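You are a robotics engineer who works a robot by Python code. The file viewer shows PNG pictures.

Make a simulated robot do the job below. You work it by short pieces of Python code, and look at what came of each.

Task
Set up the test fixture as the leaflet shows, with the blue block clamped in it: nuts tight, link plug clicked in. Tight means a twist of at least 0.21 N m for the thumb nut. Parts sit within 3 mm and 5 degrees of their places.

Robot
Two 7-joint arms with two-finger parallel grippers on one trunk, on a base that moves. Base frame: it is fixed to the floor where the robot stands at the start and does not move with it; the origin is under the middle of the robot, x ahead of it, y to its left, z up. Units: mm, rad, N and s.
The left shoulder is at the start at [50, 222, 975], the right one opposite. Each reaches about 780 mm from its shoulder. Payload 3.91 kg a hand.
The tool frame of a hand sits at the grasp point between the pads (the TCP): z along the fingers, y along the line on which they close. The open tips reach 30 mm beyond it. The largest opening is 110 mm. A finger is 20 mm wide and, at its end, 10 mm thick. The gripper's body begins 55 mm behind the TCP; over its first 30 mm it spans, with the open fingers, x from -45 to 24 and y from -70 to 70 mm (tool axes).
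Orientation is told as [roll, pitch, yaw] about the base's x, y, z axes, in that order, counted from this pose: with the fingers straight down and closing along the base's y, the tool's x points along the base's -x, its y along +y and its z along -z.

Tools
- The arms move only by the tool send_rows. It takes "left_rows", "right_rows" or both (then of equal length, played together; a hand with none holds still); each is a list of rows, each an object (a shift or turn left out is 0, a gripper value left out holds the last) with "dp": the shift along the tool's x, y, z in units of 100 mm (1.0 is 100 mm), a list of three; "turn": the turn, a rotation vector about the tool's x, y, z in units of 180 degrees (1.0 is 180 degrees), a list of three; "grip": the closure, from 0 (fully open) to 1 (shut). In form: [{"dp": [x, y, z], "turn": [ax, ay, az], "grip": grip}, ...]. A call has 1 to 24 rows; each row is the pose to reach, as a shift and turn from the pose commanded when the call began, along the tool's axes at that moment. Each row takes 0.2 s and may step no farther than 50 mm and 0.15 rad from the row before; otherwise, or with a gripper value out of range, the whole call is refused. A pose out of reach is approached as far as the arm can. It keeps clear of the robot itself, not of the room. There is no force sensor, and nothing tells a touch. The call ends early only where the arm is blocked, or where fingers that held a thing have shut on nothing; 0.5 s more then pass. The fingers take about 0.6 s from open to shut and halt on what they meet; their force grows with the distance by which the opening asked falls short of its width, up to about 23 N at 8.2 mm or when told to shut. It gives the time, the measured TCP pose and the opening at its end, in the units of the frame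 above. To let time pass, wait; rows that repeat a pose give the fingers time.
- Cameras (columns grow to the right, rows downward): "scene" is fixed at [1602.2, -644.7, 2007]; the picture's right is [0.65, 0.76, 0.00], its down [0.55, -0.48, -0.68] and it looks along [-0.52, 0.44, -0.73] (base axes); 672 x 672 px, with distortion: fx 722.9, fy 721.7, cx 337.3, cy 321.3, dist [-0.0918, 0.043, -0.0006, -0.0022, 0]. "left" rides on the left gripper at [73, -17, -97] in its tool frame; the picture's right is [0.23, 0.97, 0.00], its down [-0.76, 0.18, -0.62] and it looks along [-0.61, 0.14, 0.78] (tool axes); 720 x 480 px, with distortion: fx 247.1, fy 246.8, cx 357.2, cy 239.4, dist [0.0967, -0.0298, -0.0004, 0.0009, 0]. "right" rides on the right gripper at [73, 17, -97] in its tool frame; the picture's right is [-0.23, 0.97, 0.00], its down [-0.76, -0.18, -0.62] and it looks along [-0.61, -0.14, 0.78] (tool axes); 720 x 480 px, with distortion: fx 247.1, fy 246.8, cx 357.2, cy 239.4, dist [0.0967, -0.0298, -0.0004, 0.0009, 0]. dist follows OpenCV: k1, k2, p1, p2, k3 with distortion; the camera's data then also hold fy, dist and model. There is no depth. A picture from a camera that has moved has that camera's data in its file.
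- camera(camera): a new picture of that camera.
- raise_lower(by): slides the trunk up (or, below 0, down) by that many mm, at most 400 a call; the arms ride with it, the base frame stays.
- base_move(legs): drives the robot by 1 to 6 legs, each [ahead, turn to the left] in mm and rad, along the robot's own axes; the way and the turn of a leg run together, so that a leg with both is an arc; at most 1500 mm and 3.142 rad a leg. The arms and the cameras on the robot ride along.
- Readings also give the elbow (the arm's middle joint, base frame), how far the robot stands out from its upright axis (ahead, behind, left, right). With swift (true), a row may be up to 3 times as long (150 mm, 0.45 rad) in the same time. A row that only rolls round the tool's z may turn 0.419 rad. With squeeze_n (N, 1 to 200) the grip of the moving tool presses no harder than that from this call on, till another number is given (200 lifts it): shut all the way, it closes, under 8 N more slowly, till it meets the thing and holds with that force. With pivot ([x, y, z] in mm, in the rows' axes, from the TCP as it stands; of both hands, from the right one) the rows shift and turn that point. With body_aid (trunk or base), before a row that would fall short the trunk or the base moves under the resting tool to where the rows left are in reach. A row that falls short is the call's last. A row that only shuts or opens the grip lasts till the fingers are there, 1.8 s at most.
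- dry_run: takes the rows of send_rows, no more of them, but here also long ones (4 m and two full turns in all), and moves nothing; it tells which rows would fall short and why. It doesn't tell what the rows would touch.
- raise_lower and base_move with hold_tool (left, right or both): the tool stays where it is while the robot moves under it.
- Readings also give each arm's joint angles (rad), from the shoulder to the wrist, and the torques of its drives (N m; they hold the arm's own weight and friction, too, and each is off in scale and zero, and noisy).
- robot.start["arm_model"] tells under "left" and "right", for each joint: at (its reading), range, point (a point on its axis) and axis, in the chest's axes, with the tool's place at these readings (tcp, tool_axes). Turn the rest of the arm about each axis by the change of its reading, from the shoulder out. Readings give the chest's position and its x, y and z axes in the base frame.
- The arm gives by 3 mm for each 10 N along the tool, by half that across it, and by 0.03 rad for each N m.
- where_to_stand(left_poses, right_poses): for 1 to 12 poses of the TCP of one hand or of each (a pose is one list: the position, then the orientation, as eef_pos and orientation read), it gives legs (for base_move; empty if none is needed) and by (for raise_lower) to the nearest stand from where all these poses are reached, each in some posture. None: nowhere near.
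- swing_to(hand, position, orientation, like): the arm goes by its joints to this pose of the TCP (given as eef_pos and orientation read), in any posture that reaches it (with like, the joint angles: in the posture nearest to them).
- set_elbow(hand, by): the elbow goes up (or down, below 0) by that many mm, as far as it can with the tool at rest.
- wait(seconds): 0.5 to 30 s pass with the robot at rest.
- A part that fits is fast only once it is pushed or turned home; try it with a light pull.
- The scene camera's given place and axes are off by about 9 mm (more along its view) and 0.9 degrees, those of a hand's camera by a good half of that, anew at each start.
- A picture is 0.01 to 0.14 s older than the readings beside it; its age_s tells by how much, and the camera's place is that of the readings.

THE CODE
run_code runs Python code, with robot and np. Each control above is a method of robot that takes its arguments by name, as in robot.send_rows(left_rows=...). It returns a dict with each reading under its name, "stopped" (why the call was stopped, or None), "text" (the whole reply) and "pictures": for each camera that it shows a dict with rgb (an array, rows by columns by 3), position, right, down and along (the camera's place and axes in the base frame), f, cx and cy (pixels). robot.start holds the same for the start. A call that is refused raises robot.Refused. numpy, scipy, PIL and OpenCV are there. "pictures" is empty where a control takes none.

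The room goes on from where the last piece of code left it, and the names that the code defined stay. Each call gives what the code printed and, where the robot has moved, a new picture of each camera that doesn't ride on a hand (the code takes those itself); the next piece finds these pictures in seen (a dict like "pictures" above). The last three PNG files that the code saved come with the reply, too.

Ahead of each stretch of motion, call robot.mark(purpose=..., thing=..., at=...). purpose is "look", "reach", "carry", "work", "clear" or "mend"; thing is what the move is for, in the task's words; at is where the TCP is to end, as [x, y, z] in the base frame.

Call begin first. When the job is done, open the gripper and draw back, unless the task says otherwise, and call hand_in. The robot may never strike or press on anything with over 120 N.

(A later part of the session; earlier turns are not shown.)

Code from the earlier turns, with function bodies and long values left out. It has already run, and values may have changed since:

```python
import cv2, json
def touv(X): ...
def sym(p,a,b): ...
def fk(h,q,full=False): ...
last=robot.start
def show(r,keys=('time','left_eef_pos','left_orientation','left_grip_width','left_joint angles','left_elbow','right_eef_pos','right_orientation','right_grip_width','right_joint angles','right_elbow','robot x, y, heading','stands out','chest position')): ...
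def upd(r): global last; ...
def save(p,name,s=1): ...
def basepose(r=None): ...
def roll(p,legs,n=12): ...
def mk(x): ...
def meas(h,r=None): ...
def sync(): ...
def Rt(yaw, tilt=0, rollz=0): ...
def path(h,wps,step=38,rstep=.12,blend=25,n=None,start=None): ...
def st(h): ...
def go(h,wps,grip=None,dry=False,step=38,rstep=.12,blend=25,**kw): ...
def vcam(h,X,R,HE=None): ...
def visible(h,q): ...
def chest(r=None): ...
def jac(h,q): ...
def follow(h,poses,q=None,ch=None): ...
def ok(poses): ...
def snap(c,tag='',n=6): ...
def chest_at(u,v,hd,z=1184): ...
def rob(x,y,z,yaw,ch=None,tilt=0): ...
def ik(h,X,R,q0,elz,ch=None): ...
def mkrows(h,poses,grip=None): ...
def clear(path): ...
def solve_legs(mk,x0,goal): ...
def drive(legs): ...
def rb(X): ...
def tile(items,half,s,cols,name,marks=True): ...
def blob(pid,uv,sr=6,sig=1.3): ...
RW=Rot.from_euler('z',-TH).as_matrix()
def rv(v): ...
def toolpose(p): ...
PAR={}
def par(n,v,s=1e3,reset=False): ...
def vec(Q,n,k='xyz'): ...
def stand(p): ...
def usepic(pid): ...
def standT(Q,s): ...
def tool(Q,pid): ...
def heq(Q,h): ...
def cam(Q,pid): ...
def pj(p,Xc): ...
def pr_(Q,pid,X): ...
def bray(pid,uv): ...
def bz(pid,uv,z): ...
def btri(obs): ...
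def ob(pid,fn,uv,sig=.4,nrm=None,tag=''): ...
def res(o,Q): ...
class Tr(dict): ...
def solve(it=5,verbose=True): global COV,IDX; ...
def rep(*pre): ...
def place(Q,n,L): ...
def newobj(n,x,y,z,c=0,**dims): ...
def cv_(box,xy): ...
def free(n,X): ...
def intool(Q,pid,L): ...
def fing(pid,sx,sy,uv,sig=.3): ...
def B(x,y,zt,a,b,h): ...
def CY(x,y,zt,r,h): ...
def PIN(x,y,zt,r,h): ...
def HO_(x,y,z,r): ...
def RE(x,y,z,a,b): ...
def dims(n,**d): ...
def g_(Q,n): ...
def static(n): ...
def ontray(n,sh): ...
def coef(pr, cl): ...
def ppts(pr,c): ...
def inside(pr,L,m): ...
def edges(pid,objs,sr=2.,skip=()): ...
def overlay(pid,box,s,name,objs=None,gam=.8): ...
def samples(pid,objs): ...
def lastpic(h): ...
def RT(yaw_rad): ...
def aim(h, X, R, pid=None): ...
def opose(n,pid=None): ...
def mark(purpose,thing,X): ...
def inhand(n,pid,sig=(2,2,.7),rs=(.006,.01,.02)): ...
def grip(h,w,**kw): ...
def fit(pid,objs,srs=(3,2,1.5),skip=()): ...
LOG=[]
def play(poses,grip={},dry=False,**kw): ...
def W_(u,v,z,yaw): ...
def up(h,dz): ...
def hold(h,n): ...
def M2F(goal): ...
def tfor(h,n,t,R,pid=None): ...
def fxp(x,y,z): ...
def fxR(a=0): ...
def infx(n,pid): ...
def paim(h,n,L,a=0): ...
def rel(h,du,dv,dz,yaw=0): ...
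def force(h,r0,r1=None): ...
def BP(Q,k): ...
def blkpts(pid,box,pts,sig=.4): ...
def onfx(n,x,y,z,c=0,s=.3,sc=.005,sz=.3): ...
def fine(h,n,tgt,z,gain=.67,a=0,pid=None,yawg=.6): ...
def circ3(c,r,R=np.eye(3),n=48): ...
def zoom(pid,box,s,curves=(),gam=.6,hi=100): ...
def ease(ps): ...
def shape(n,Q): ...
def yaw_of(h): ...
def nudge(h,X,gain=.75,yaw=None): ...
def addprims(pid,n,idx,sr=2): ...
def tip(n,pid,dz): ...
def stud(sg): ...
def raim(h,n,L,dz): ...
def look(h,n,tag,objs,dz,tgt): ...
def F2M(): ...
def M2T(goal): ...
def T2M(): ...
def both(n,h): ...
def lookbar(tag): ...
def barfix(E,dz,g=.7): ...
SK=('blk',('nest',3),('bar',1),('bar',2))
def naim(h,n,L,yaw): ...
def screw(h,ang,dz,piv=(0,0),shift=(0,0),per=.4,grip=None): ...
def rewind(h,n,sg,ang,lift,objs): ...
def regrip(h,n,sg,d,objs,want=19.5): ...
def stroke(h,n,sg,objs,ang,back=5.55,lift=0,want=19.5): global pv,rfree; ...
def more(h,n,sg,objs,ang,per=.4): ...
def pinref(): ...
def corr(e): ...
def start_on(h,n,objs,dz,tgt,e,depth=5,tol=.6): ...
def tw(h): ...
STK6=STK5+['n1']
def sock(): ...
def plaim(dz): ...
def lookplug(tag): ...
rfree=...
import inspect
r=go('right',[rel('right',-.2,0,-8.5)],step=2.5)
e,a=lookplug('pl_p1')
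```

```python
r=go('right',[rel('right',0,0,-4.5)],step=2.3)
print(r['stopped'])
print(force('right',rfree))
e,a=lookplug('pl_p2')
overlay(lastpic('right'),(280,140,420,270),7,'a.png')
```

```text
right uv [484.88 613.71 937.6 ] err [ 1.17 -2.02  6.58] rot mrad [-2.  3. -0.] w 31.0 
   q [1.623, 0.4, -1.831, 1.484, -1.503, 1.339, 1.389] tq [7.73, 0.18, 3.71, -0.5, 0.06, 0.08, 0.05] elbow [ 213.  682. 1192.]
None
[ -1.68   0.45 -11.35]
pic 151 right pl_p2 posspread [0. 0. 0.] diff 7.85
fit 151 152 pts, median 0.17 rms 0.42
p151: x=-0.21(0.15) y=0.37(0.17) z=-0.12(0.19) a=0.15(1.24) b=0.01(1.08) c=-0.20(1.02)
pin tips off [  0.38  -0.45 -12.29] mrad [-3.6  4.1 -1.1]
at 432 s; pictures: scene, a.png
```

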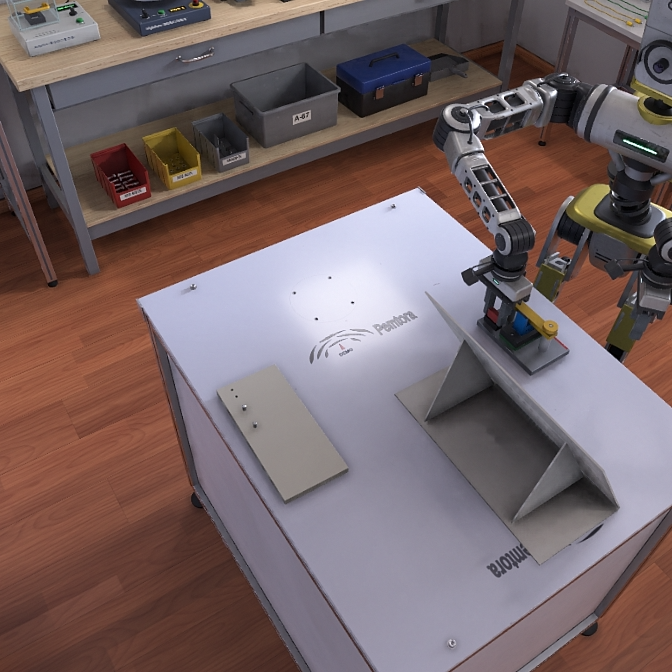

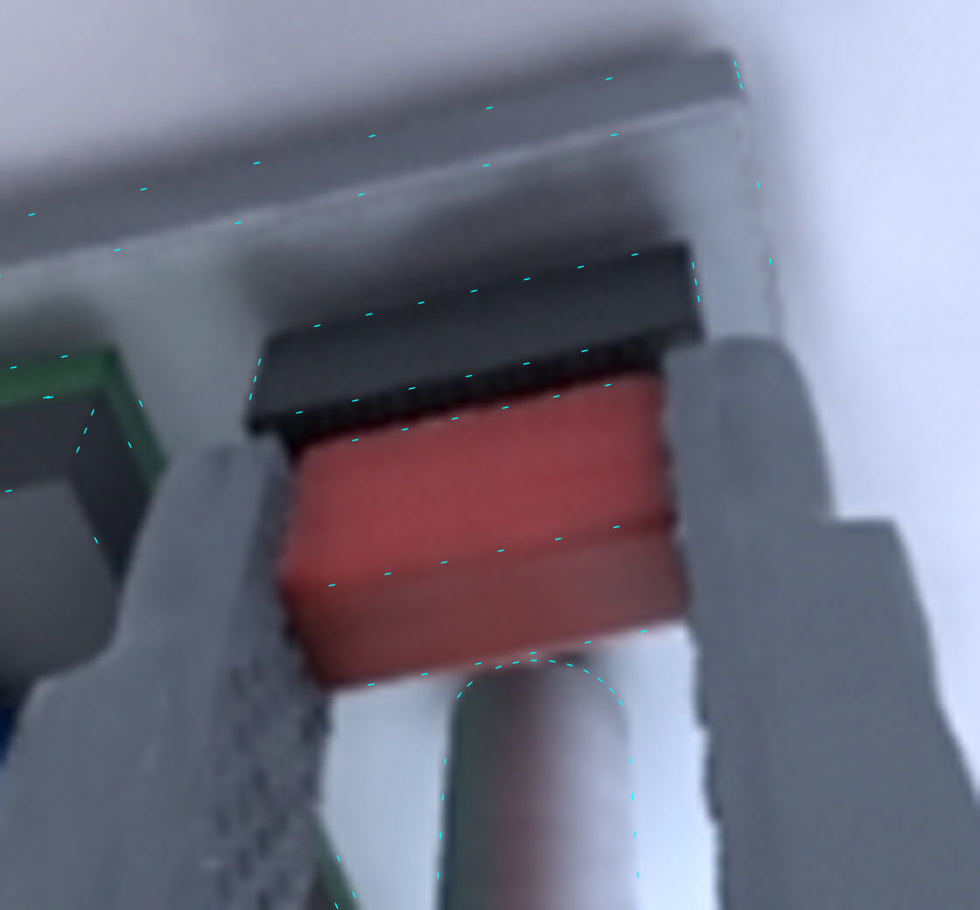

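```python
r=go('right',[rel('right',0,0,8.3)],step=2.8)
print(r['stopped'])
print(force('right',rfree))
e,a=lookplug('pl_pull')
overlay(lastpic('right'),(280,140,420,270),7,'a.png')
```

```text
right uv [484.9  613.61 937.6 ] err [ 1.18 -2.11 -1.72] rot mrad [-0.  3. -0.] w 31.0 
   q [1.627, 0.401, -1.831, 1.489, -1.503, 1.339, 1.391] tq [14.47, 0.88, 8.66, -0.14, 0.36, 1.22, 0.07] elbow [ 213.  682. 1192.]
None
[-5.66  3.87  7.44]
pic 152 right pl_pull posspread [0. 0. 0.] diff 11.15
fit 152 154 pts, median 0.17 rms 0.4
p152: x=-0.41(0.15) y=0.49(0.17) z=-0.11(0.20) a=0.15(1.23) b=0.10(1.08) c=-0.16(1.02)
pin tips off [  0.39  -0.41 -12.31] mrad [-2.7  4.1 -0.6]
at 433 s; pictures: scene, a.png
```

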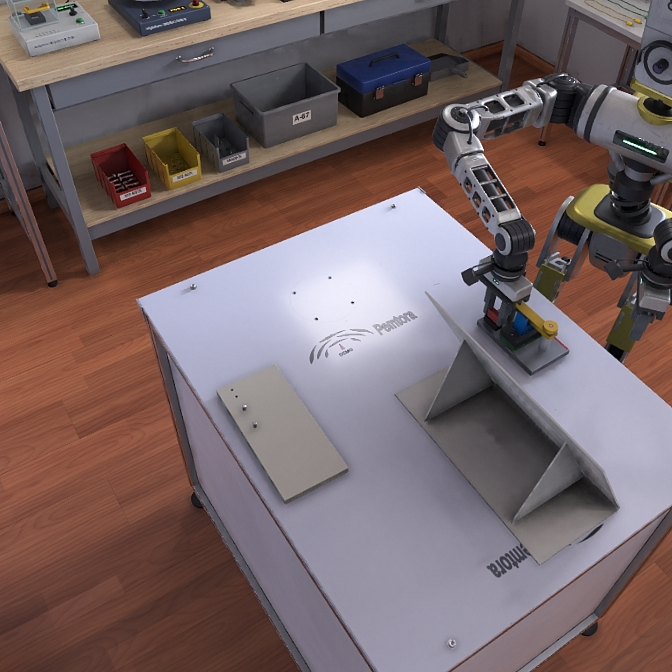

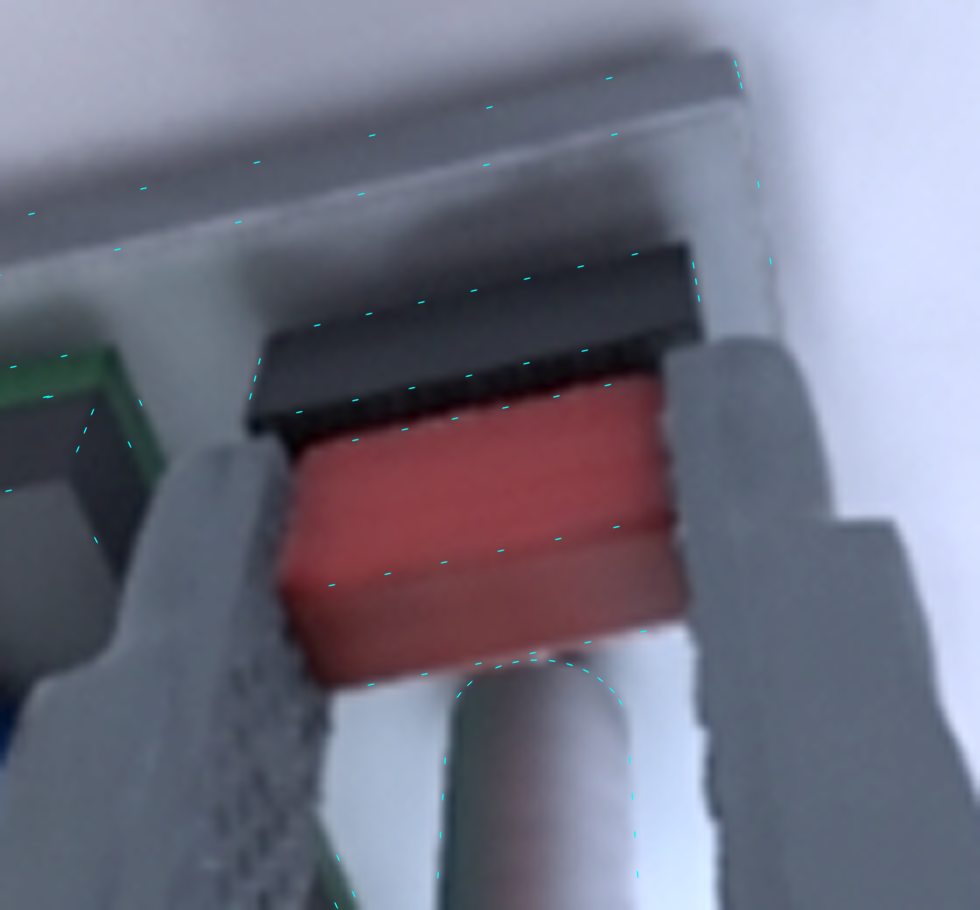

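```python
print([k for k in last if k!='pictures'])
for i,L in enumerate(LOG):
    if 'right' in L['poses']:
        d=L['c1']['right'][0]-L['c0']['right'][0]
        ps_=L['poses']['right']
        lastd = ps_[-1][0]-(ps_[-4][0] if len(ps_)>=4 else L['c0']['right'][0])
        a_=L['after']
        key=[k for k in a_ if 'right' in k and 'eef' in k][0]
        err=np.array(a_[key])-L['c1']['right'][0]
        print(i,'dz %.1f lastdz %.1f'%(d[2],lastd[2]),'errz %.1f'%err[2],'q',np.round(a_['right_joint angles'],2)[:4],'tq',a_['right_joint torques'])
```

```text
.07, 0.04]
23 dz 0.0 lastdz 0.0 errz 0.6 q [ 1.83  0.58 -2.09  1.75] tq [11.59, -0.3, 7.79, -0.95, -0.03, -0.07, 0.02]
24 dz 95.4 lastdz 18.7 errz 1.1 q [ 2.13  1.03 -2.11  1.95] tq [8.83, -2.57, 7.84, -1.36, 0.0, 0.07, -0.04]
33 dz -15.3 lastdz -14.6 errz -1.3 q [ 1.93  0.36 -1.97  1.56] tq [12.27, -0.16, 7.14, -1.78, -0.05, -0.08, -0.07]
34 dz -5.0 lastdz -5.0 errz -1.1 q [ 1.92  0.36 -1.98  1.56] tq [12.67, 0.69, 7.35, -1.46, -0.08, -0.07, 0.06]
35 dz -6.2 lastdz -6.2 errz -2.4 q [ 1.91  0.36 -1.98  1.57] tq [12.48, -0.24, 7.13, -1.75, -0.07, 0.3, 0.0]
36 dz -65.4 lastdz -9.1 errz 0.1 q [ 1.79  0.33 -2.04  1.54] tq [12.72, 0.27, 7.71, -2.43, -0.48, -0.45, -0.03]
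37 dz -1.8 lastdz -1.8 errz -1.4 q [ 1.78  0.33 -2.04  1.54] tq [12.23, -0.3, 7.59, -1.46, 0.03, 0.06, -0.02]
38 dz 87.1 lastdz 0.0 errz -0.4 q [ 1.78  0.71 -1.74  1.69] tq [11.25, -0.27, 8.38, -0.7, -0.08, -0.11, -0.01]
39 dz -101.4 lastdz -19.7 errz -0.8 q [ 1.59  0.58 -1.8   1.68] tq [11.58, 0.35, 8.14, -0.01, -0.04, 0.03, 0.02]
40 dz -10.1 lastdz -10.1 errz 0.3 q [ 1.57  0.58 -1.81  1.68] tq [11.85, -0.51, 8.05, -0.66, -0.03, -0.09, 0.04]
41 dz 0.0 lastdz 0.0 errz 0.7 q [ 1.57  0.58 -1.81  1.68] tq [11.65, 0.08, 8.05, 0.09, 0.03, -0.01, -0.01]
42 dz 112.5 lastdz 22.8 errz 0.3 q [ 1.79  1.06 -1.73  1.84] tq [9.34, -0.78, 8.26, -1.08, -0.01, -0.02, 0.02]
52 dz -31.0 lastdz -15.1 errz 1.6 q [ 1.69  0.47 -1.7   1.69] tq [12.05, -0.11, 8.51, -0.65, 0.04, 0.01, -0.02]
53 dz -5.1 lastdz -5.1 errz 0.1 q [ 1.68  0.47 -1.71  1.7 ] tq [11.96, 0.23, 8.38, -0.27, -0.04, -0.04, 0.06]
54 dz -0.4 lastdz -0.4 errz -1.5 q [ 1.68  0.48 -1.71  1.7 ] tq [11.99, -0.15, 8.4, -0.51, -0.04, -0.11, -0.02]
55 dz -3.5 lastdz -3.5 errz 1.4 q [ 1.67  0.48 -1.71  1.7 ] tq [10.96, -0.13, 7.94, -0.99, -0.06, 0.02, -0.06]
56 dz -0.7 lastdz -0.3 errz -0.6 q [ 1.74  0.45 -1.8   1.69] tq [12.59, -0.04, 8.95, -1.22, 0.01, 0.05, -0.01]
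57 dz -3.0 lastdz -3.0 errz 0.1 q [ 1.73  0.45 -1.8   1.69] tq [11.79, -0.2, 8.27, -1.06, -0.02, -0.1, -0.04]
58 dz -5.0 lastdz -5.0 errz 1.6 q [ 1.73  0.45 -1.8   1.69] tq [11.54, -0.02, 7.91, -0.55, -0.19, -0.77, 0.04]
59 dz -3.5 lastdz -3.5 errz 5.1 q [ 1.73  0.45 -1.8   1.69] tq [8.93, -1.07, 5.49, -0.99, -0.38, -1.17, 0.02]
60 dz 0.8 lastdz 0.3 errz 3.9 q [ 1.82  0.43 -1.93  1.69] tq [10.89, -0.06, 5.99, -1.19, -0.1, -0.3, -0.03]
61 dz 3.8 lastdz 3.8 errz 0.5 q [ 1.82  0.43 -1.93  1.69] tq [12.09, 0.3, 7.76, -1.21, 0.0, 0.01, -0.01]
62 dz 0.0 lastdz 0.0 errz 0.1 q [ 1.66  0.47 -1.72  1.69] tq [11.9, -0.12, 8.48, -0.7, 0.13, 0.12, 0.03]
63 dz 0.0 lastdz 0.0 errz 0.2 q [ 1.66  0.47 -1.72  1.69] tq [12.24, 0.11, 7.92, -0.65, -0.01, 0.14, 0.03]
64 dz -2.0 lastdz -0.4 errz 0.7 q [ 1.8   0.44 -1.91  1.69] tq [12.23, 0.92, 5.78, -2.17, -0.57, 0.42, 0.03]
65 dz 0.0 lastdz 0.0 errz 1.3 q [ 1.8   0.44 -1.91  1.69] tq [11.5, 0.3, 7.89, -0.77, 0.03, 0.04, -0.06]
66 dz 0.0 lastdz 0.0 errz 1.0 q [ 1.65  0.47 -1.71  1.7 ] tq [11.79, 0.11, 8.35, -0.13, 0.05, 0.08, 0.03]
67 dz 0.0 lastdz 0.0 errz 0.4 q [ 1.65  0.47 -1.71  1.69] tq [12.33, 0.49, 8.37, -0.36, -0.14, 0.19, 0.01]
68 dz -1.1 lastdz -0.2 errz 0.4 q [ 1.8   0.43 -1.92  1.69] tq [11.47, 0.28, 7.0, -0.95, -0.17, -0.3, 0.08]
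69 dz 0.0 lastdz 0.0 errz 0.4 q [ 1.8   0.43 -1.92  1.68] tq [12.9, 0.81, 8.28, -1.14, 0.04, 0.1, -0.04]
70 dz 0.0 lastdz 0.0 errz 0.6 q [ 1.65  0.47 -1.72  1.69] tq [11.64, -0.52, 8.21, -0.62, 0.11, 0.17, 0.03]
71 dz 0.8 lastdz 0.8 errz 0.2 q [ 1.65  0.47 -1.72  1.69] tq [12.15, 0.68, 8.42, -1.02, -0.28, 0.24, 0.02]
72 dz -1.1 lastdz -0.2 errz 0.3 q [ 1.8   0.44 -1.91  1.7 ] tq [10.93, 0.63, 5.56, -0.03, 0.4, 1.13, 0.02]
73 dz 0.0 lastdz 0.0 errz -1.4 q [ 1.79  0.44 -1.91  1.7 ] tq [12.1, -0.42, 8.05, -1.48, 0.09, 0.19, -0.07]
74 dz 0.0 lastdz 0.0 errz 0.8 q [ 1.65  0.47 -1.72  1.7 ] tq [11.47, -0.56, 8.42, -0.47, 0.07, 0.14, 0.0]
75 dz 0.0 lastdz 0.0 errz 0.7 q [ 1.65  0.47 -1.72  1.7 ] tq [11.48, -0.1, 8.63, -0.36, 0.33, -0.26, -0.02]
76 dz -0.3 lastdz -0.2 errz -0.3 q [ 1.69  0.46 -1.78  1.69] tq [12.38, -0.77, 10.36, -0.35, 0.33, -1.24, 0.02]
77 dz -0.2 lastdz -0.2 errz -0.3 q [ 1.7   0.45 -1.78  1.69] tq [12.96, -1.02, 10.31, 0.27, 0.25, -1.17, 0.0]
78 dz -0.2 lastdz -0.2 errz -0.2 q [ 1.71  0.45 -1.81  1.68] tq [11.86, -1.21, 9.11, -0.26, 0.43, -0.92, 0.07]
79 dz -0.2 lastdz -0.2 errz 1.2 q [ 1.75  0.44 -1.85  1.69] tq [12.46, -1.65, 10.28, -1.01, 0.27, -0.82, 0.06]
80 dz -0.2 lastdz -0.2 errz 0.2 q [ 1.76  0.44 -1.87  1.69] tq [13.36, -0.81, 9.5, -0.85, 0.27, -0.43, 0.03]
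81 dz -0.2 lastdz -0.2 errz -0.2 q [ 1.8   0.44 -1.91  1.7 ] tq [12.86, 0.81, 8.95, -0.47, 0.24, 0.42, 0.13]
82 dz 0.0 lastdz 0.0 errz 1.0 q [ 1.8   0.44 -1.91  1.7 ] tq [11.53, 0.2, 7.95, -1.15, -0.02, 0.06, -0.06]
83 dz 0.0 lastdz 0.0 errz -0.6 q [ 1.69  0.47 -1.78  1.7 ] tq [12.54, 0.16, 8.61, -0.85, 0.06, 0.11, -0.02]
84 dz 0.0 lastdz 0.0 errz 0.8 q [ 1.69  0.47 -1.78  1.69] tq [12.06, 0.02, 8.65, -0.65, 0.09, -0.46, 0.01]
85 dz -0.0 lastdz -0.0 errz -1.5 q [ 1.7   0.46 -1.78  1.7 ] tq [12.25, 0.03, 7.44, -0.61, 0.19, 0.22, 0.06]
86 dz -0.0 lastdz -0.0 errz -1.5 q [ 1.71  0.46 -1.8   1.69] tq [12.83, 0.64, 8.84, -0.23, 0.23, 0.21, 0.32]
87 dz -0.0 lastdz -0.0 errz -0.2 q [ 1.71  0.45 -1.8   1.69] tq [13.17, -0.18, 9.39, -1.03, -0.21, -0.43, 0.21]
88 dz -0.0 lastdz -0.0 errz -0.3 q [ 1.71  0.45 -1.81  1.69] tq [11.5, -0.17, 7.39, 0.12, 0.44, -0.12, 0.12]
89 dz -0.0 lastdz -0.0 errz -0.6 q [ 1.72  0.46 -1.81  1.69] tq [11.72, -0.18, 8.25, -0.05, 0.43, -0.21, 0.16]
90 dz -0.0 lastdz -0.0 errz 0.6 q [ 1.74  0.45 -1.84  1.69] tq [12.91, -0.94, 9.04, -0.32, 0.36, -0.44, 0.11]
91 dz -0.0 lastdz -0.0 errz 0.7 q [ 1.75  0.45 -1.85  1.7 ] tq [11.99, -0.2, 8.98, -0.76, 0.34, -0.59, 0.19]
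92 dz -0.0 lastdz -0.0 errz 0.6 q [ 1.75  0.45 -1.85  1.7 ] tq [12.68, -0.71, 8.68, -1.17, 0.12, -0.62, 0.22]
93 dz -0.0 lastdz -0.0 errz 0.3 q [ 1.76  0.44 -1.86  1.7 ] tq [11.87, -0.84, 8.22, -0.94, 0.09, -1.14, 0.22]
94 dz -0.0 lastdz -0.0 errz 0.1 q [ 1.76  0.44 -1.86  1.7 ] tq [12.86, -0.82, 8.81, -0.96, -0.21, -0.89, 0.03]
95 dz -0.0 lastdz -0.0 errz -1.5 q [ 1.78  0.44 -1.89  1.7 ] tq [12.23, 0.32, 8.0, -0.78, 0.08, -0.15, 0.19]
96 dz -0.0 lastdz -0.0 errz 1.0 q [ 1.79  0.43 -1.9   1.69] tq [11.67, -0.04, 7.57, -1.42, 0.15, 0.28, 0.25]
97 dz -0.0 lastdz -0.0 errz 1.1 q [ 1.79  0.43 -1.91  1.7 ] tq [12.25, 0.2, 7.08, -0.94, 0.39, 0.56, 0.23]
98 dz 0.0 lastdz 0.0 errz 0.1 q [ 1.8   0.43 -1.91  1.7 ] tq [12.5, 0.49, 7.72, -0.97, -0.02, 0.0, -0.01]
99 dz 53.3 lastdz 3.2 errz -0.3 q [ 1.82  0.79 -1.76  1.9 ] tq [10.63, -0.79, 7.8, -1.08, 0.02, -0.01, 0.03]
100 dz -97.4 lastdz -15.5 errz -0.2 q [ 1.62  0.49 -1.83  1.72] tq [11.6, 0.25, 8.16, 0.06, 0.0, -0.09, 0.02]
101 dz -12.3 lastdz -12.3 errz -0.7 q [ 1.59  0.49 -1.84  1.71] tq [11.91, -0.03, 8.16, 0.22, -0.11, -0.09, 0.01]
102 dz 0.0 lastdz 0.0 errz 1.7 q [ 1.59  0.5  -1.84  1.71] tq [11.78, -0.17, 7.46, -0.66, 0.0, 0.11, -0.01]
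103 dz 28.0 lastdz 21.9 errz -0.1 q [ 1.64  0.51 -1.81  1.73] tq [11.82, 0.02, 8.32, -0.34, 0.03, 0.12, -0.02]
104 dz 83.5 lastdz 16.8 errz 0.2 q [ 1.88  1.07 -1.82  1.96] tq [8.93, -1.76, 8.14, -1.27, -0.03, 0.04, -0.04]
135 dz -74.9 lastdz -16.2 errz -0.6 q [ 1.66  0.41 -1.82  1.49] tq [12.73, -0.06, 7.69, -0.47, -0.15, -0.13, -0.04]
136 dz -3.4 lastdz -3.4 errz 0.6 q [ 1.66  0.41 -1.82  1.5 ] tq [13.1, -0.12, 8.16, -0.55, -0.05, -0.06, 0.03]
137 dz -1.3 lastdz -1.3 errz 1.2 q [ 1.65  0.41 -1.82  1.5 ] tq [12.74, -0.49, 7.83, -0.75, -0.09, -0.1, -0.05]
138 dz -0.9 lastdz -0.9 errz 1.1 q [ 1.65  0.4  -1.82  1.5 ] tq [12.77, -0.19, 7.7, -0.87, -0.07, -0.1, -0.03]
139 dz -6.0 lastdz -6.0 errz 1.6 q [ 1.64  0.4  -1.83  1.49] tq [12.62, -0.29, 7.85, -0.91, -0.07, -0.09, -0.02]
140 dz -8.5 lastdz -6.6 errz 2.2 q [ 1.63  0.41 -1.83  1.5 ] tq [10.28, 0.09, 5.77, -0.18, 0.06, 0.48, -0.05]
141 dz -4.5 lastdz -4.5 errz 6.6 q [ 1.62  0.4  -1.83  1.48] tq [7.73, 0.18, 3.71, -0.5, 0.06, 0.08, 0.05]
142 dz 8.3 lastdz 6.5 errz -1.7 q [ 1.63  0.4  -1.83  1.49] tq [14.47, 0.88, 8.66, -0.14, 0.36, 1.22, 0.07]
at 433 s; pictures: none, as the robot has not moved
```

```python
r=go('right',[rel('right',.45,-.3,0)],step=2.8)
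print(r['stopped'])
print(force('right',rfree))
e,a=lookplug('pl_pull2')
overlay(lastpic('right'),(280,140,420,270),7,'a.png')
```

```text
right uv [484.9  613.61 937.6 ] err [ 0.73 -1.82 -1.72] rot mrad [-0.  3. -0.] w 31.0 
   q [1.627, 0.401, -1.831, 1.491, -1.503, 1.339, 1.391] tq [15.37, 0.75, 9.39, 0.35, 0.36, 1.45, 0.01] elbow [ 213.  682. 1192.]
None
[-6.39  5.34 10.48]
pic 153 right pl_pull2 posspread [0. 0. 0.] diff 3.32
fit 153 154 pts, median 0.15 rms 0.42
p153: x=-0.36(0.15) y=0.36(0.17) z=-0.10(0.20) a=0.14(1.24) b=0.11(1.08) c=-0.27(1.02)
pin tips off [  0.41  -0.43 -12.29] mrad [-2.6  4.1 -0.5]
at 433 s; pictures: scene, a.png
```

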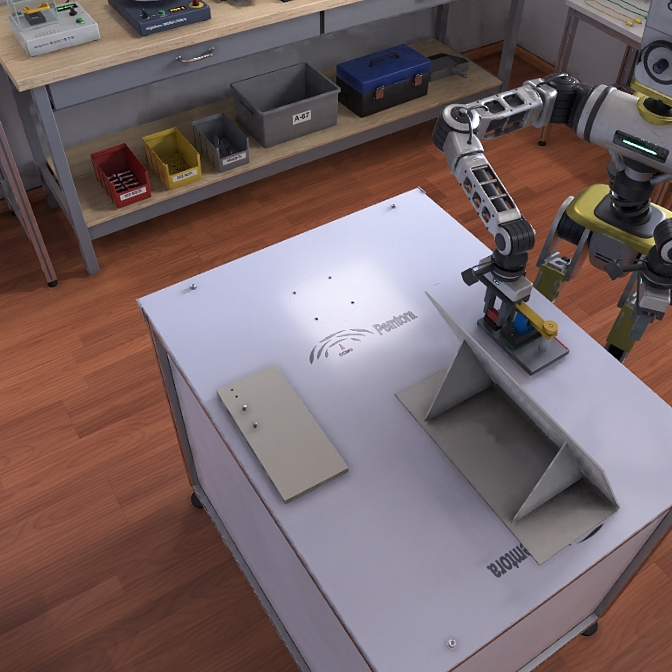

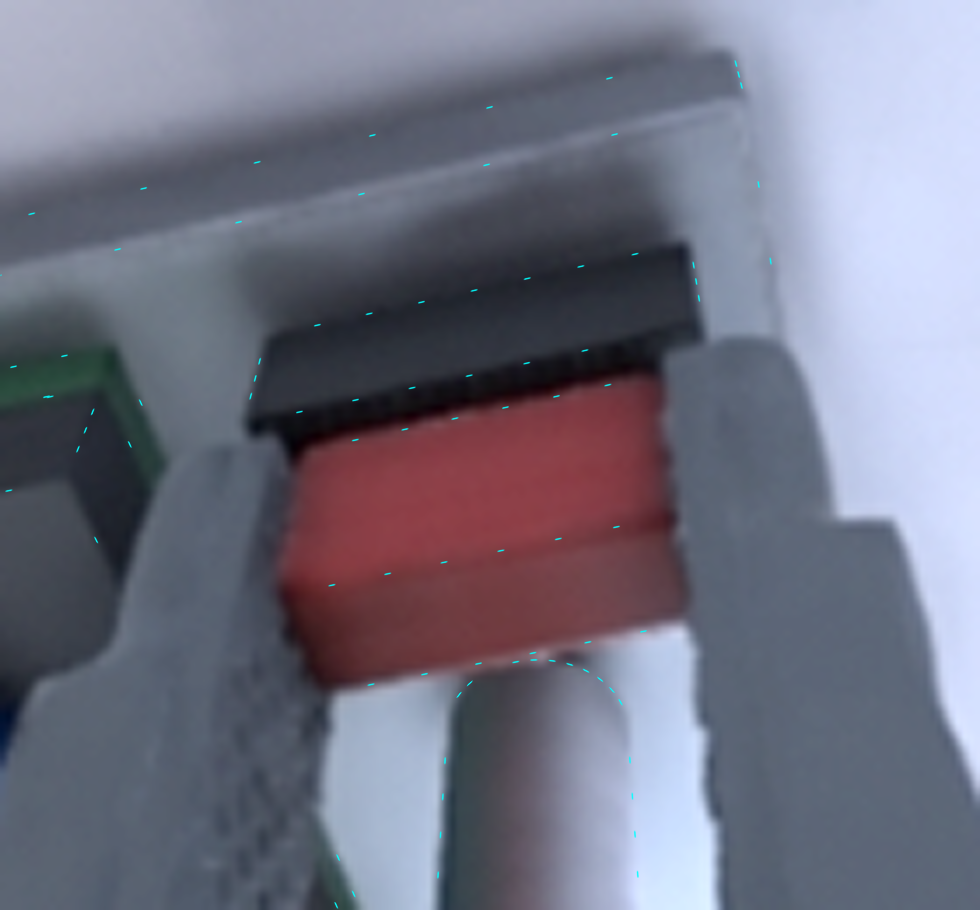

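```python
def wrench(h,t0,r1):
    q=np.array(r1[h+'_joint angles']); J=jac(h,q)[2].copy(); J[:3]*=.3; C,A=chest(r1)
    dt=np.array(r1[h+'_joint torques'])-t0
    sg=np.array([.4,.4,.35,.35,.07,.09,.04])
    M=np.vstack([J.T/sg[:,None],np.diag([.01,.01,.01,1/.4,1/.4,1/.4])])
    w=np.linalg.lstsq(M,np.r_[dt/sg,np.zeros(6)],rcond=None)[0]
    return RW@A@w[:3],RW@A@w[3:],(dt-J.T@w)
t0=np.mean([LOG[i]['after']['right_joint torques'] for i in range(135,140)],0)
for i in range(135,len(LOG)):
    print(i,*wrench('right',t0,LOG[i]['after']), touv(LOG[i]['c1']['right'][0]))
print(PAR['fx.c'])
```

```text
135 [-0.59  0.41 -0.35] [-0.14 -0.13  0.02] [ 0.05  0.09 -0.04  0.15 -0.   -0.01  0.  ] [484.49 615.14 955.69]
136 [-0.45  0.64  1.01] [-0.08 -0.05 -0.05] [-0.06  0.06  0.07  0.08 -0.   -0.    0.  ] [484.42 615.57 952.32]
137 [ 0.56 -0.15 -0.17] [0.03 0.1  0.03] [ 0.01 -0.07 -0.01 -0.06  0.    0.   -0.  ] [484.24 615.73 951.01]
138 [ 0.08 -0.42 -0.22] [0.09 0.01 0.01] [ 0.07 -0.04 -0.08 -0.06  0.01 -0.   -0.  ] [484.03 615.72 950.06]
139 [ 0.4  -0.47 -0.28] [ 0.1   0.07 -0.  ] [-0.06 -0.05  0.06 -0.1   0.    0.01 -0.  ] [483.91 615.73 944.02]
140 [-2.45  1.63 -4.57] [-0.06  0.07  0.03] [ 0.   -0.04 -0.    0.01 -0.    0.    0.  ] [483.71 615.72 935.52]
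141 [ -1.43   0.21 -11.83] [ 0.1  -0.09 -0.07] [ 0.31 -0.03 -0.34 -0.02  0.01 -0.02 -0.  ] [483.71 615.72 931.02]
142 [-5.64  3.68  7.4 ] [-0.04  0.13 -0.09] [-0.22 -0.02  0.25 -0.04 -0.01  0.02  0.  ] [483.71 615.72 939.32]
143 [-6.47  5.16 10.28] [-0.26  0.19 -0.03] [-0.34  0.    0.39  0.07 -0.02  0.02  0.  ] [484.17 615.43 939.32]
0.013856523821134952
at 433 s; pictures: none, as the robot has not moved
```

```python
r=go('right',[rel('right',.9,-.75,-.3)],step=2.8)
print(r['stopped'])
print(*wrench('right',t0,last))
e,a=lookplug('pl_pull3')
overlay(lastpic('right'),(280,140,420,270),7,'a.png')
```

```text
right uv [484.9  613.61 937.6 ] err [-0.18 -1.08 -1.42] rot mrad [1. 3. 1.] w 31.0 
   q [1.625, 0.4, -1.831, 1.484, -1.499, 1.342, 1.388] tq [14.91, 0.68, 8.56, -1.02, -0.06, 0.92, 0.06] elbow [ 213.  682. 1192.]
None
[-3.45  0.83  6.39] [ 0.02  0.32 -0.08] [-0.06 -0.19  0.06 -0.16 -0.    0.02  0.  ]
pic 154 right pl_pull3 posspread [0. 0. 0.] diff 0.82
fit 154 155 pts, median 0.16 rms 0.4
p154: x=-0.23(0.15) y=0.58(0.16) z=0.28(0.19) a=0.16(1.23) b=-0.08(1.07) c=-0.18(1.01)
pin tips off [  0.41  -0.32 -12.42] mrad [-0.4  5.2 -0.8]
at 433 s; pictures: scene, a.png
```

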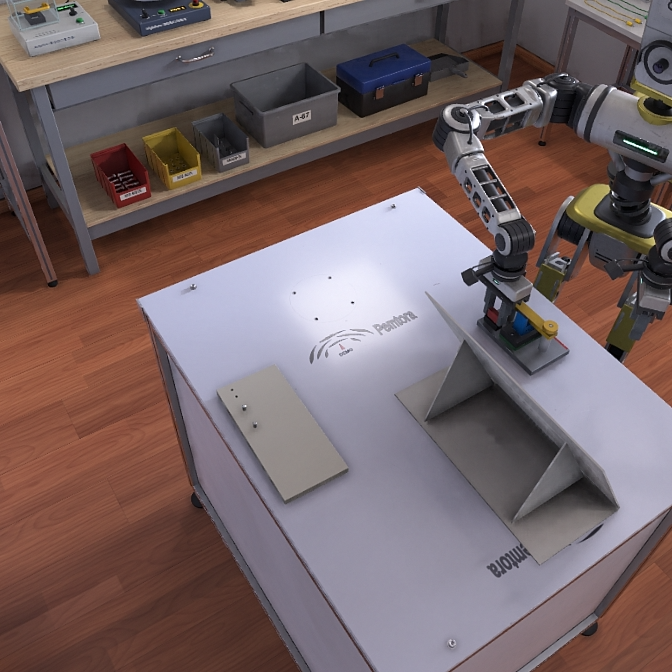

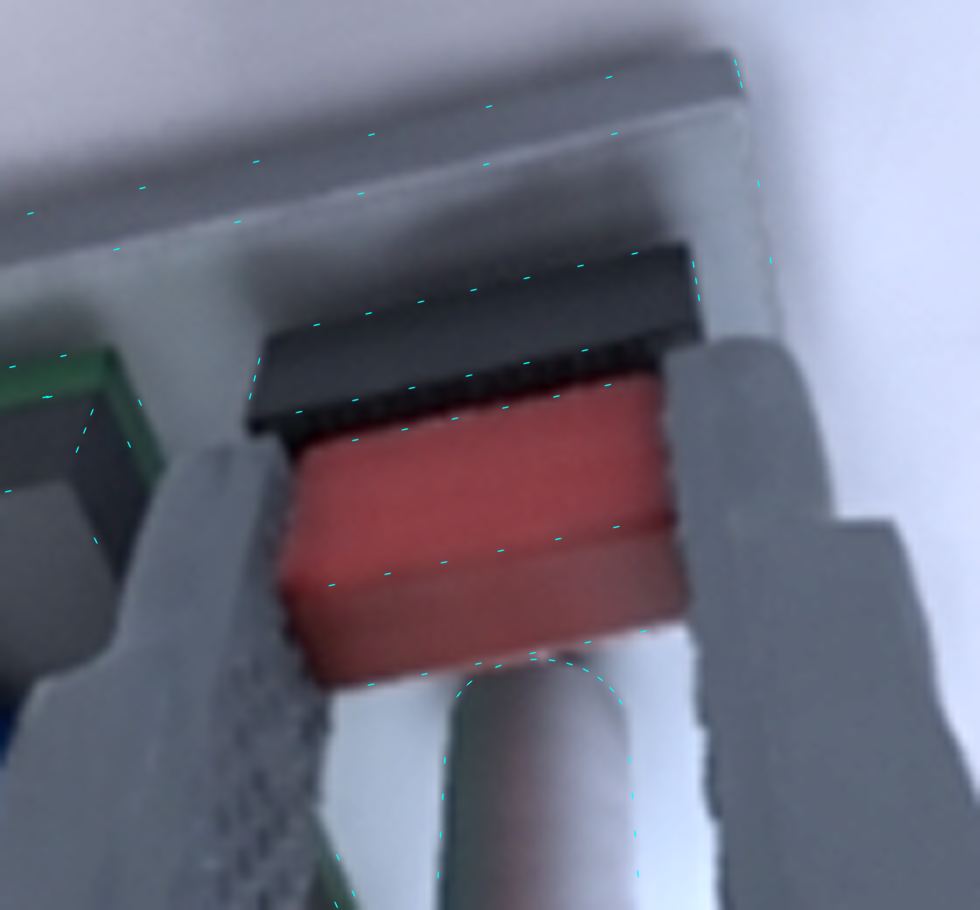

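```python
tgt=[rel('right',0,0,75),rel('right',-25,15,125)]
print(ok({'right':path('right',tgt,30,.12,25)}))
mark('clear','link plug',touv(tgt[-1][0]))
r=play({'right':[rel('right',0,0,-1.8)]},{'right':39.5})
print(r['stopped'],*wrench('right',t0,last))
p=snap('right','pl_rel'); 
zoom_src=inspect.getsource(zoom); print(zoom_src)
fit(p['id'],STK6+['plug'],skip=SK+('plug',))
overlay(lastpic('right'),(280,140,420,270),7,'a.png')
```

```text
True
right uv [484.79 614.3  939.  ] err [-0.28 -0.39  1.78] rot mrad [1. 3. 1.] w 39.2 
   q [1.625, 0.398, -1.829, 1.482, -1.499, 1.344, 1.388] tq [12.46, -0.21, 7.78, -0.44, -0.02, -0.02, -0.01] elbow [ 215.  679. 1195.]
None [-0.49  0.8  -0.23] [-0.07 -0.03 -0.01] [-0.08  0.05  0.1   0.06 -0.01  0.    0.  ]
pic 155 right pl_rel posspread [0. 0. 0.] diff 4.39
fit 155 164 pts, median 0.17 rms 0.41
p155: x=-0.06(0.14) y=-0.39(0.16) z=-0.13(0.19) a=0.30(1.17) b=0.56(1.06) c=-0.85(1.01)
at 434 s; pictures: scene, a.png
```

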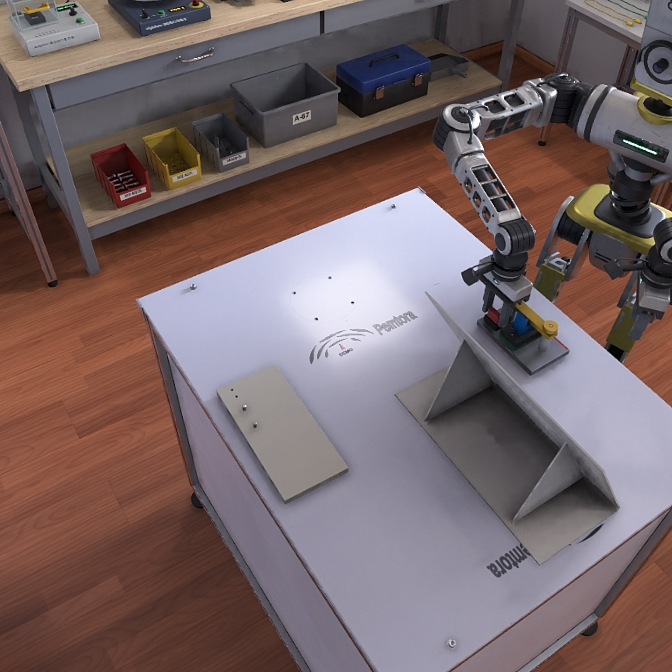

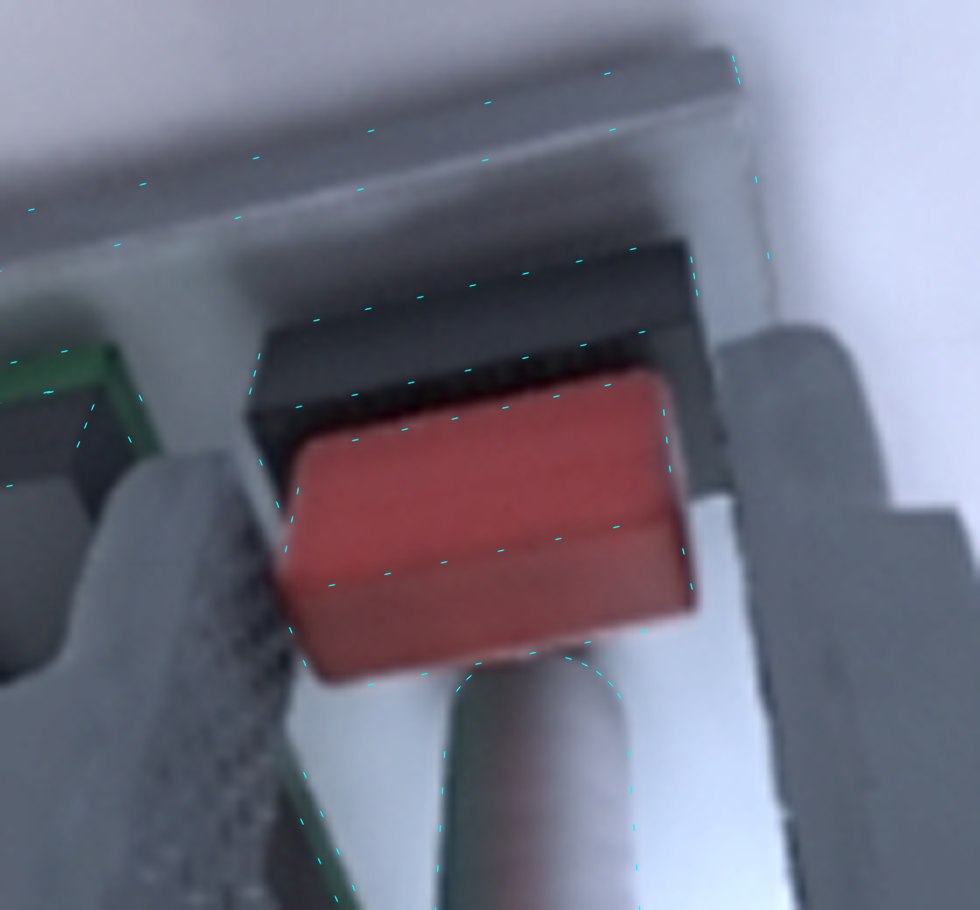

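```python
r=go('right',tgt,step=30)
print(r['stopped'])
kpf=onfx('plug',*sock()[:2],38,np.pi,s=1,sc=.02,sz=2)
p=snap('right','final_r'); fit(p['id'],STK6+['plug'],skip=SK); rep(kpf)
from PIL import Image
Image.fromarray(cv2.resize(p['rgb'][60:420,140:560],None,fx=2.5,fy=2.5,interpolation=cv2.INTER_CUBIC)).save('a.png')
pl=snap('left','final_l')
Image.fromarray(cv2.resize(pl['rgb'],None,fx=1.5,fy=1.5,interpolation=cv2.INTER_CUBIC)).save('b.png')
sc=robot.camera(camera='scene')['pictures']['scene']['rgb']
s0=robot.start['pictures']['scene']['rgb']
Image.fromarray(np.hstack([s0,sc])).save('c.png')
```

```text
right uv [ 460.66  628.05 1067.1 ] err [ 0.79 -1.3   3.08] rot mrad [-0.  2.  1.] w 39.2 
   q [1.859, 0.503, -1.721, 1.609, -1.321, 1.559, 1.403] tq [11.55, -0.57, 8.06, -1.37, 0.01, 0.09, -0.04] elbow [ 181.  689. 1255.]
None
pic 156 right final_r posspread [0. 0. 0.] diff 6.57
fit 156 307 pts, median 0.26 rms 0.54
p156: x=-0.57(0.19) y=0.22(0.21) z=0.29(0.25) a=0.21(1.05) b=0.96(0.98) c=-1.35(0.92)
plug_f44: x=-58.19(0.46) y=-35.20(0.42) z=37.67(1.65) c=3139.31(15.78)
pic 157 left final_l posspread [0. 0. 0.] diff 9.95
at 436 s; pictures: scene, a.png, b.png, c.png
```

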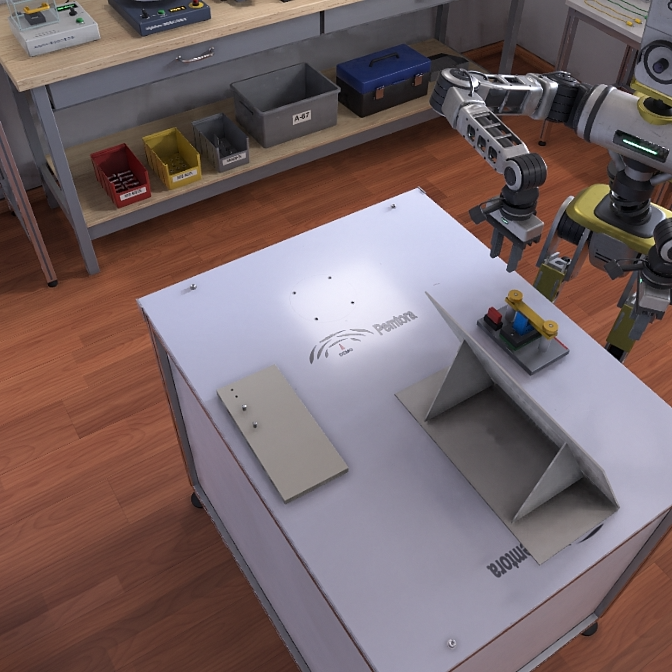

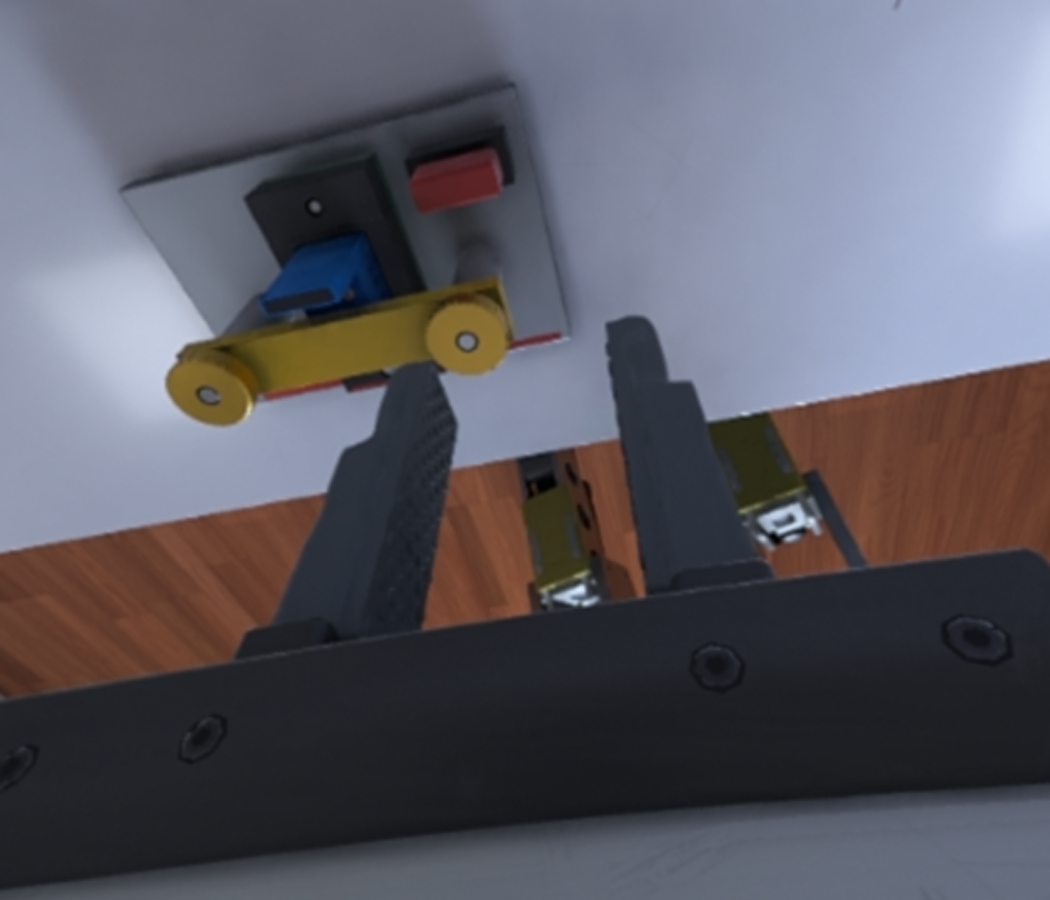

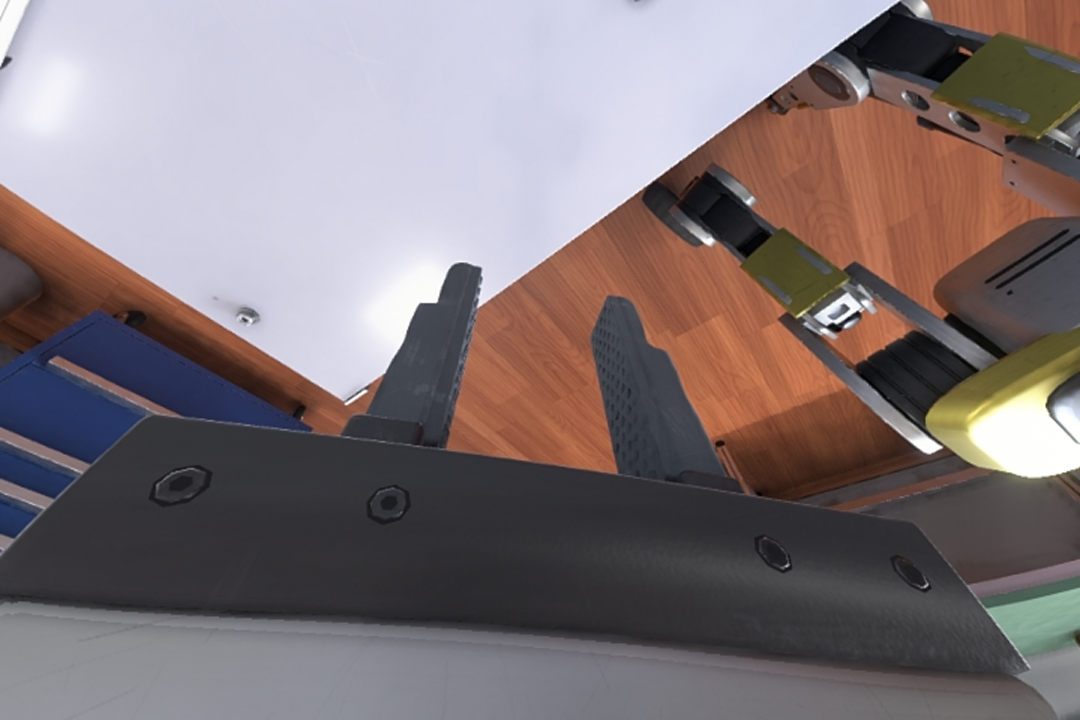

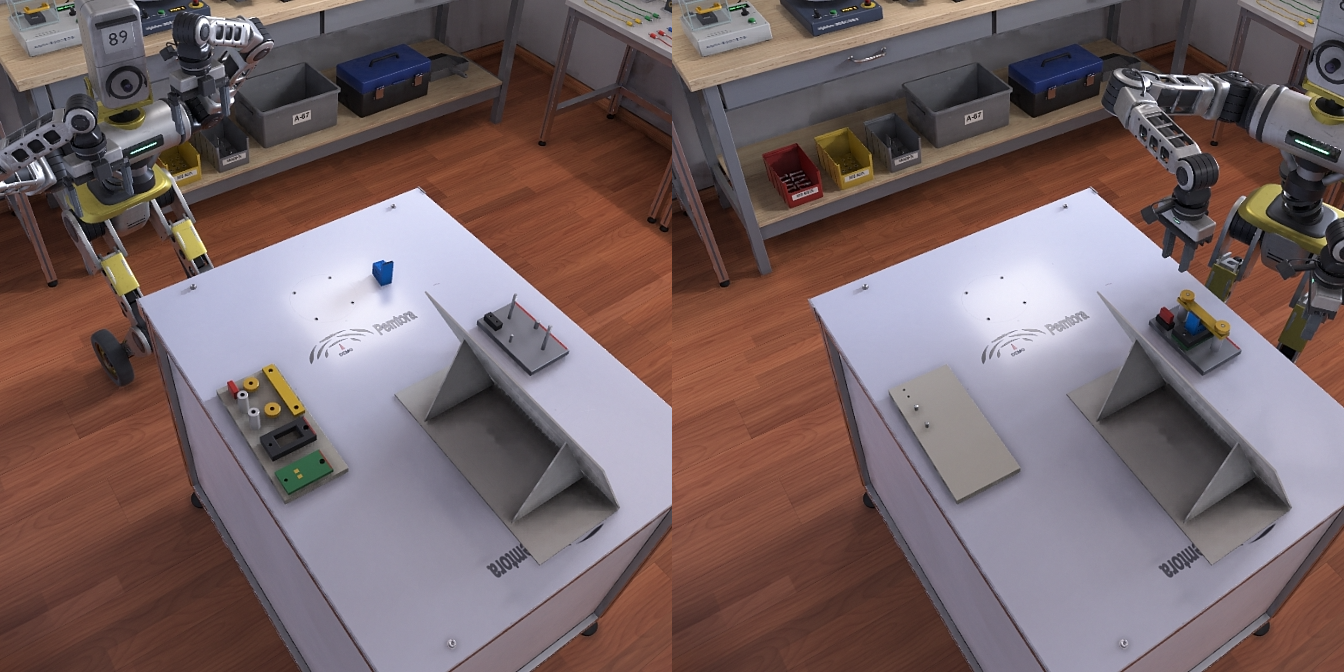

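Request:
hand_in()

```text
Handed in.
```

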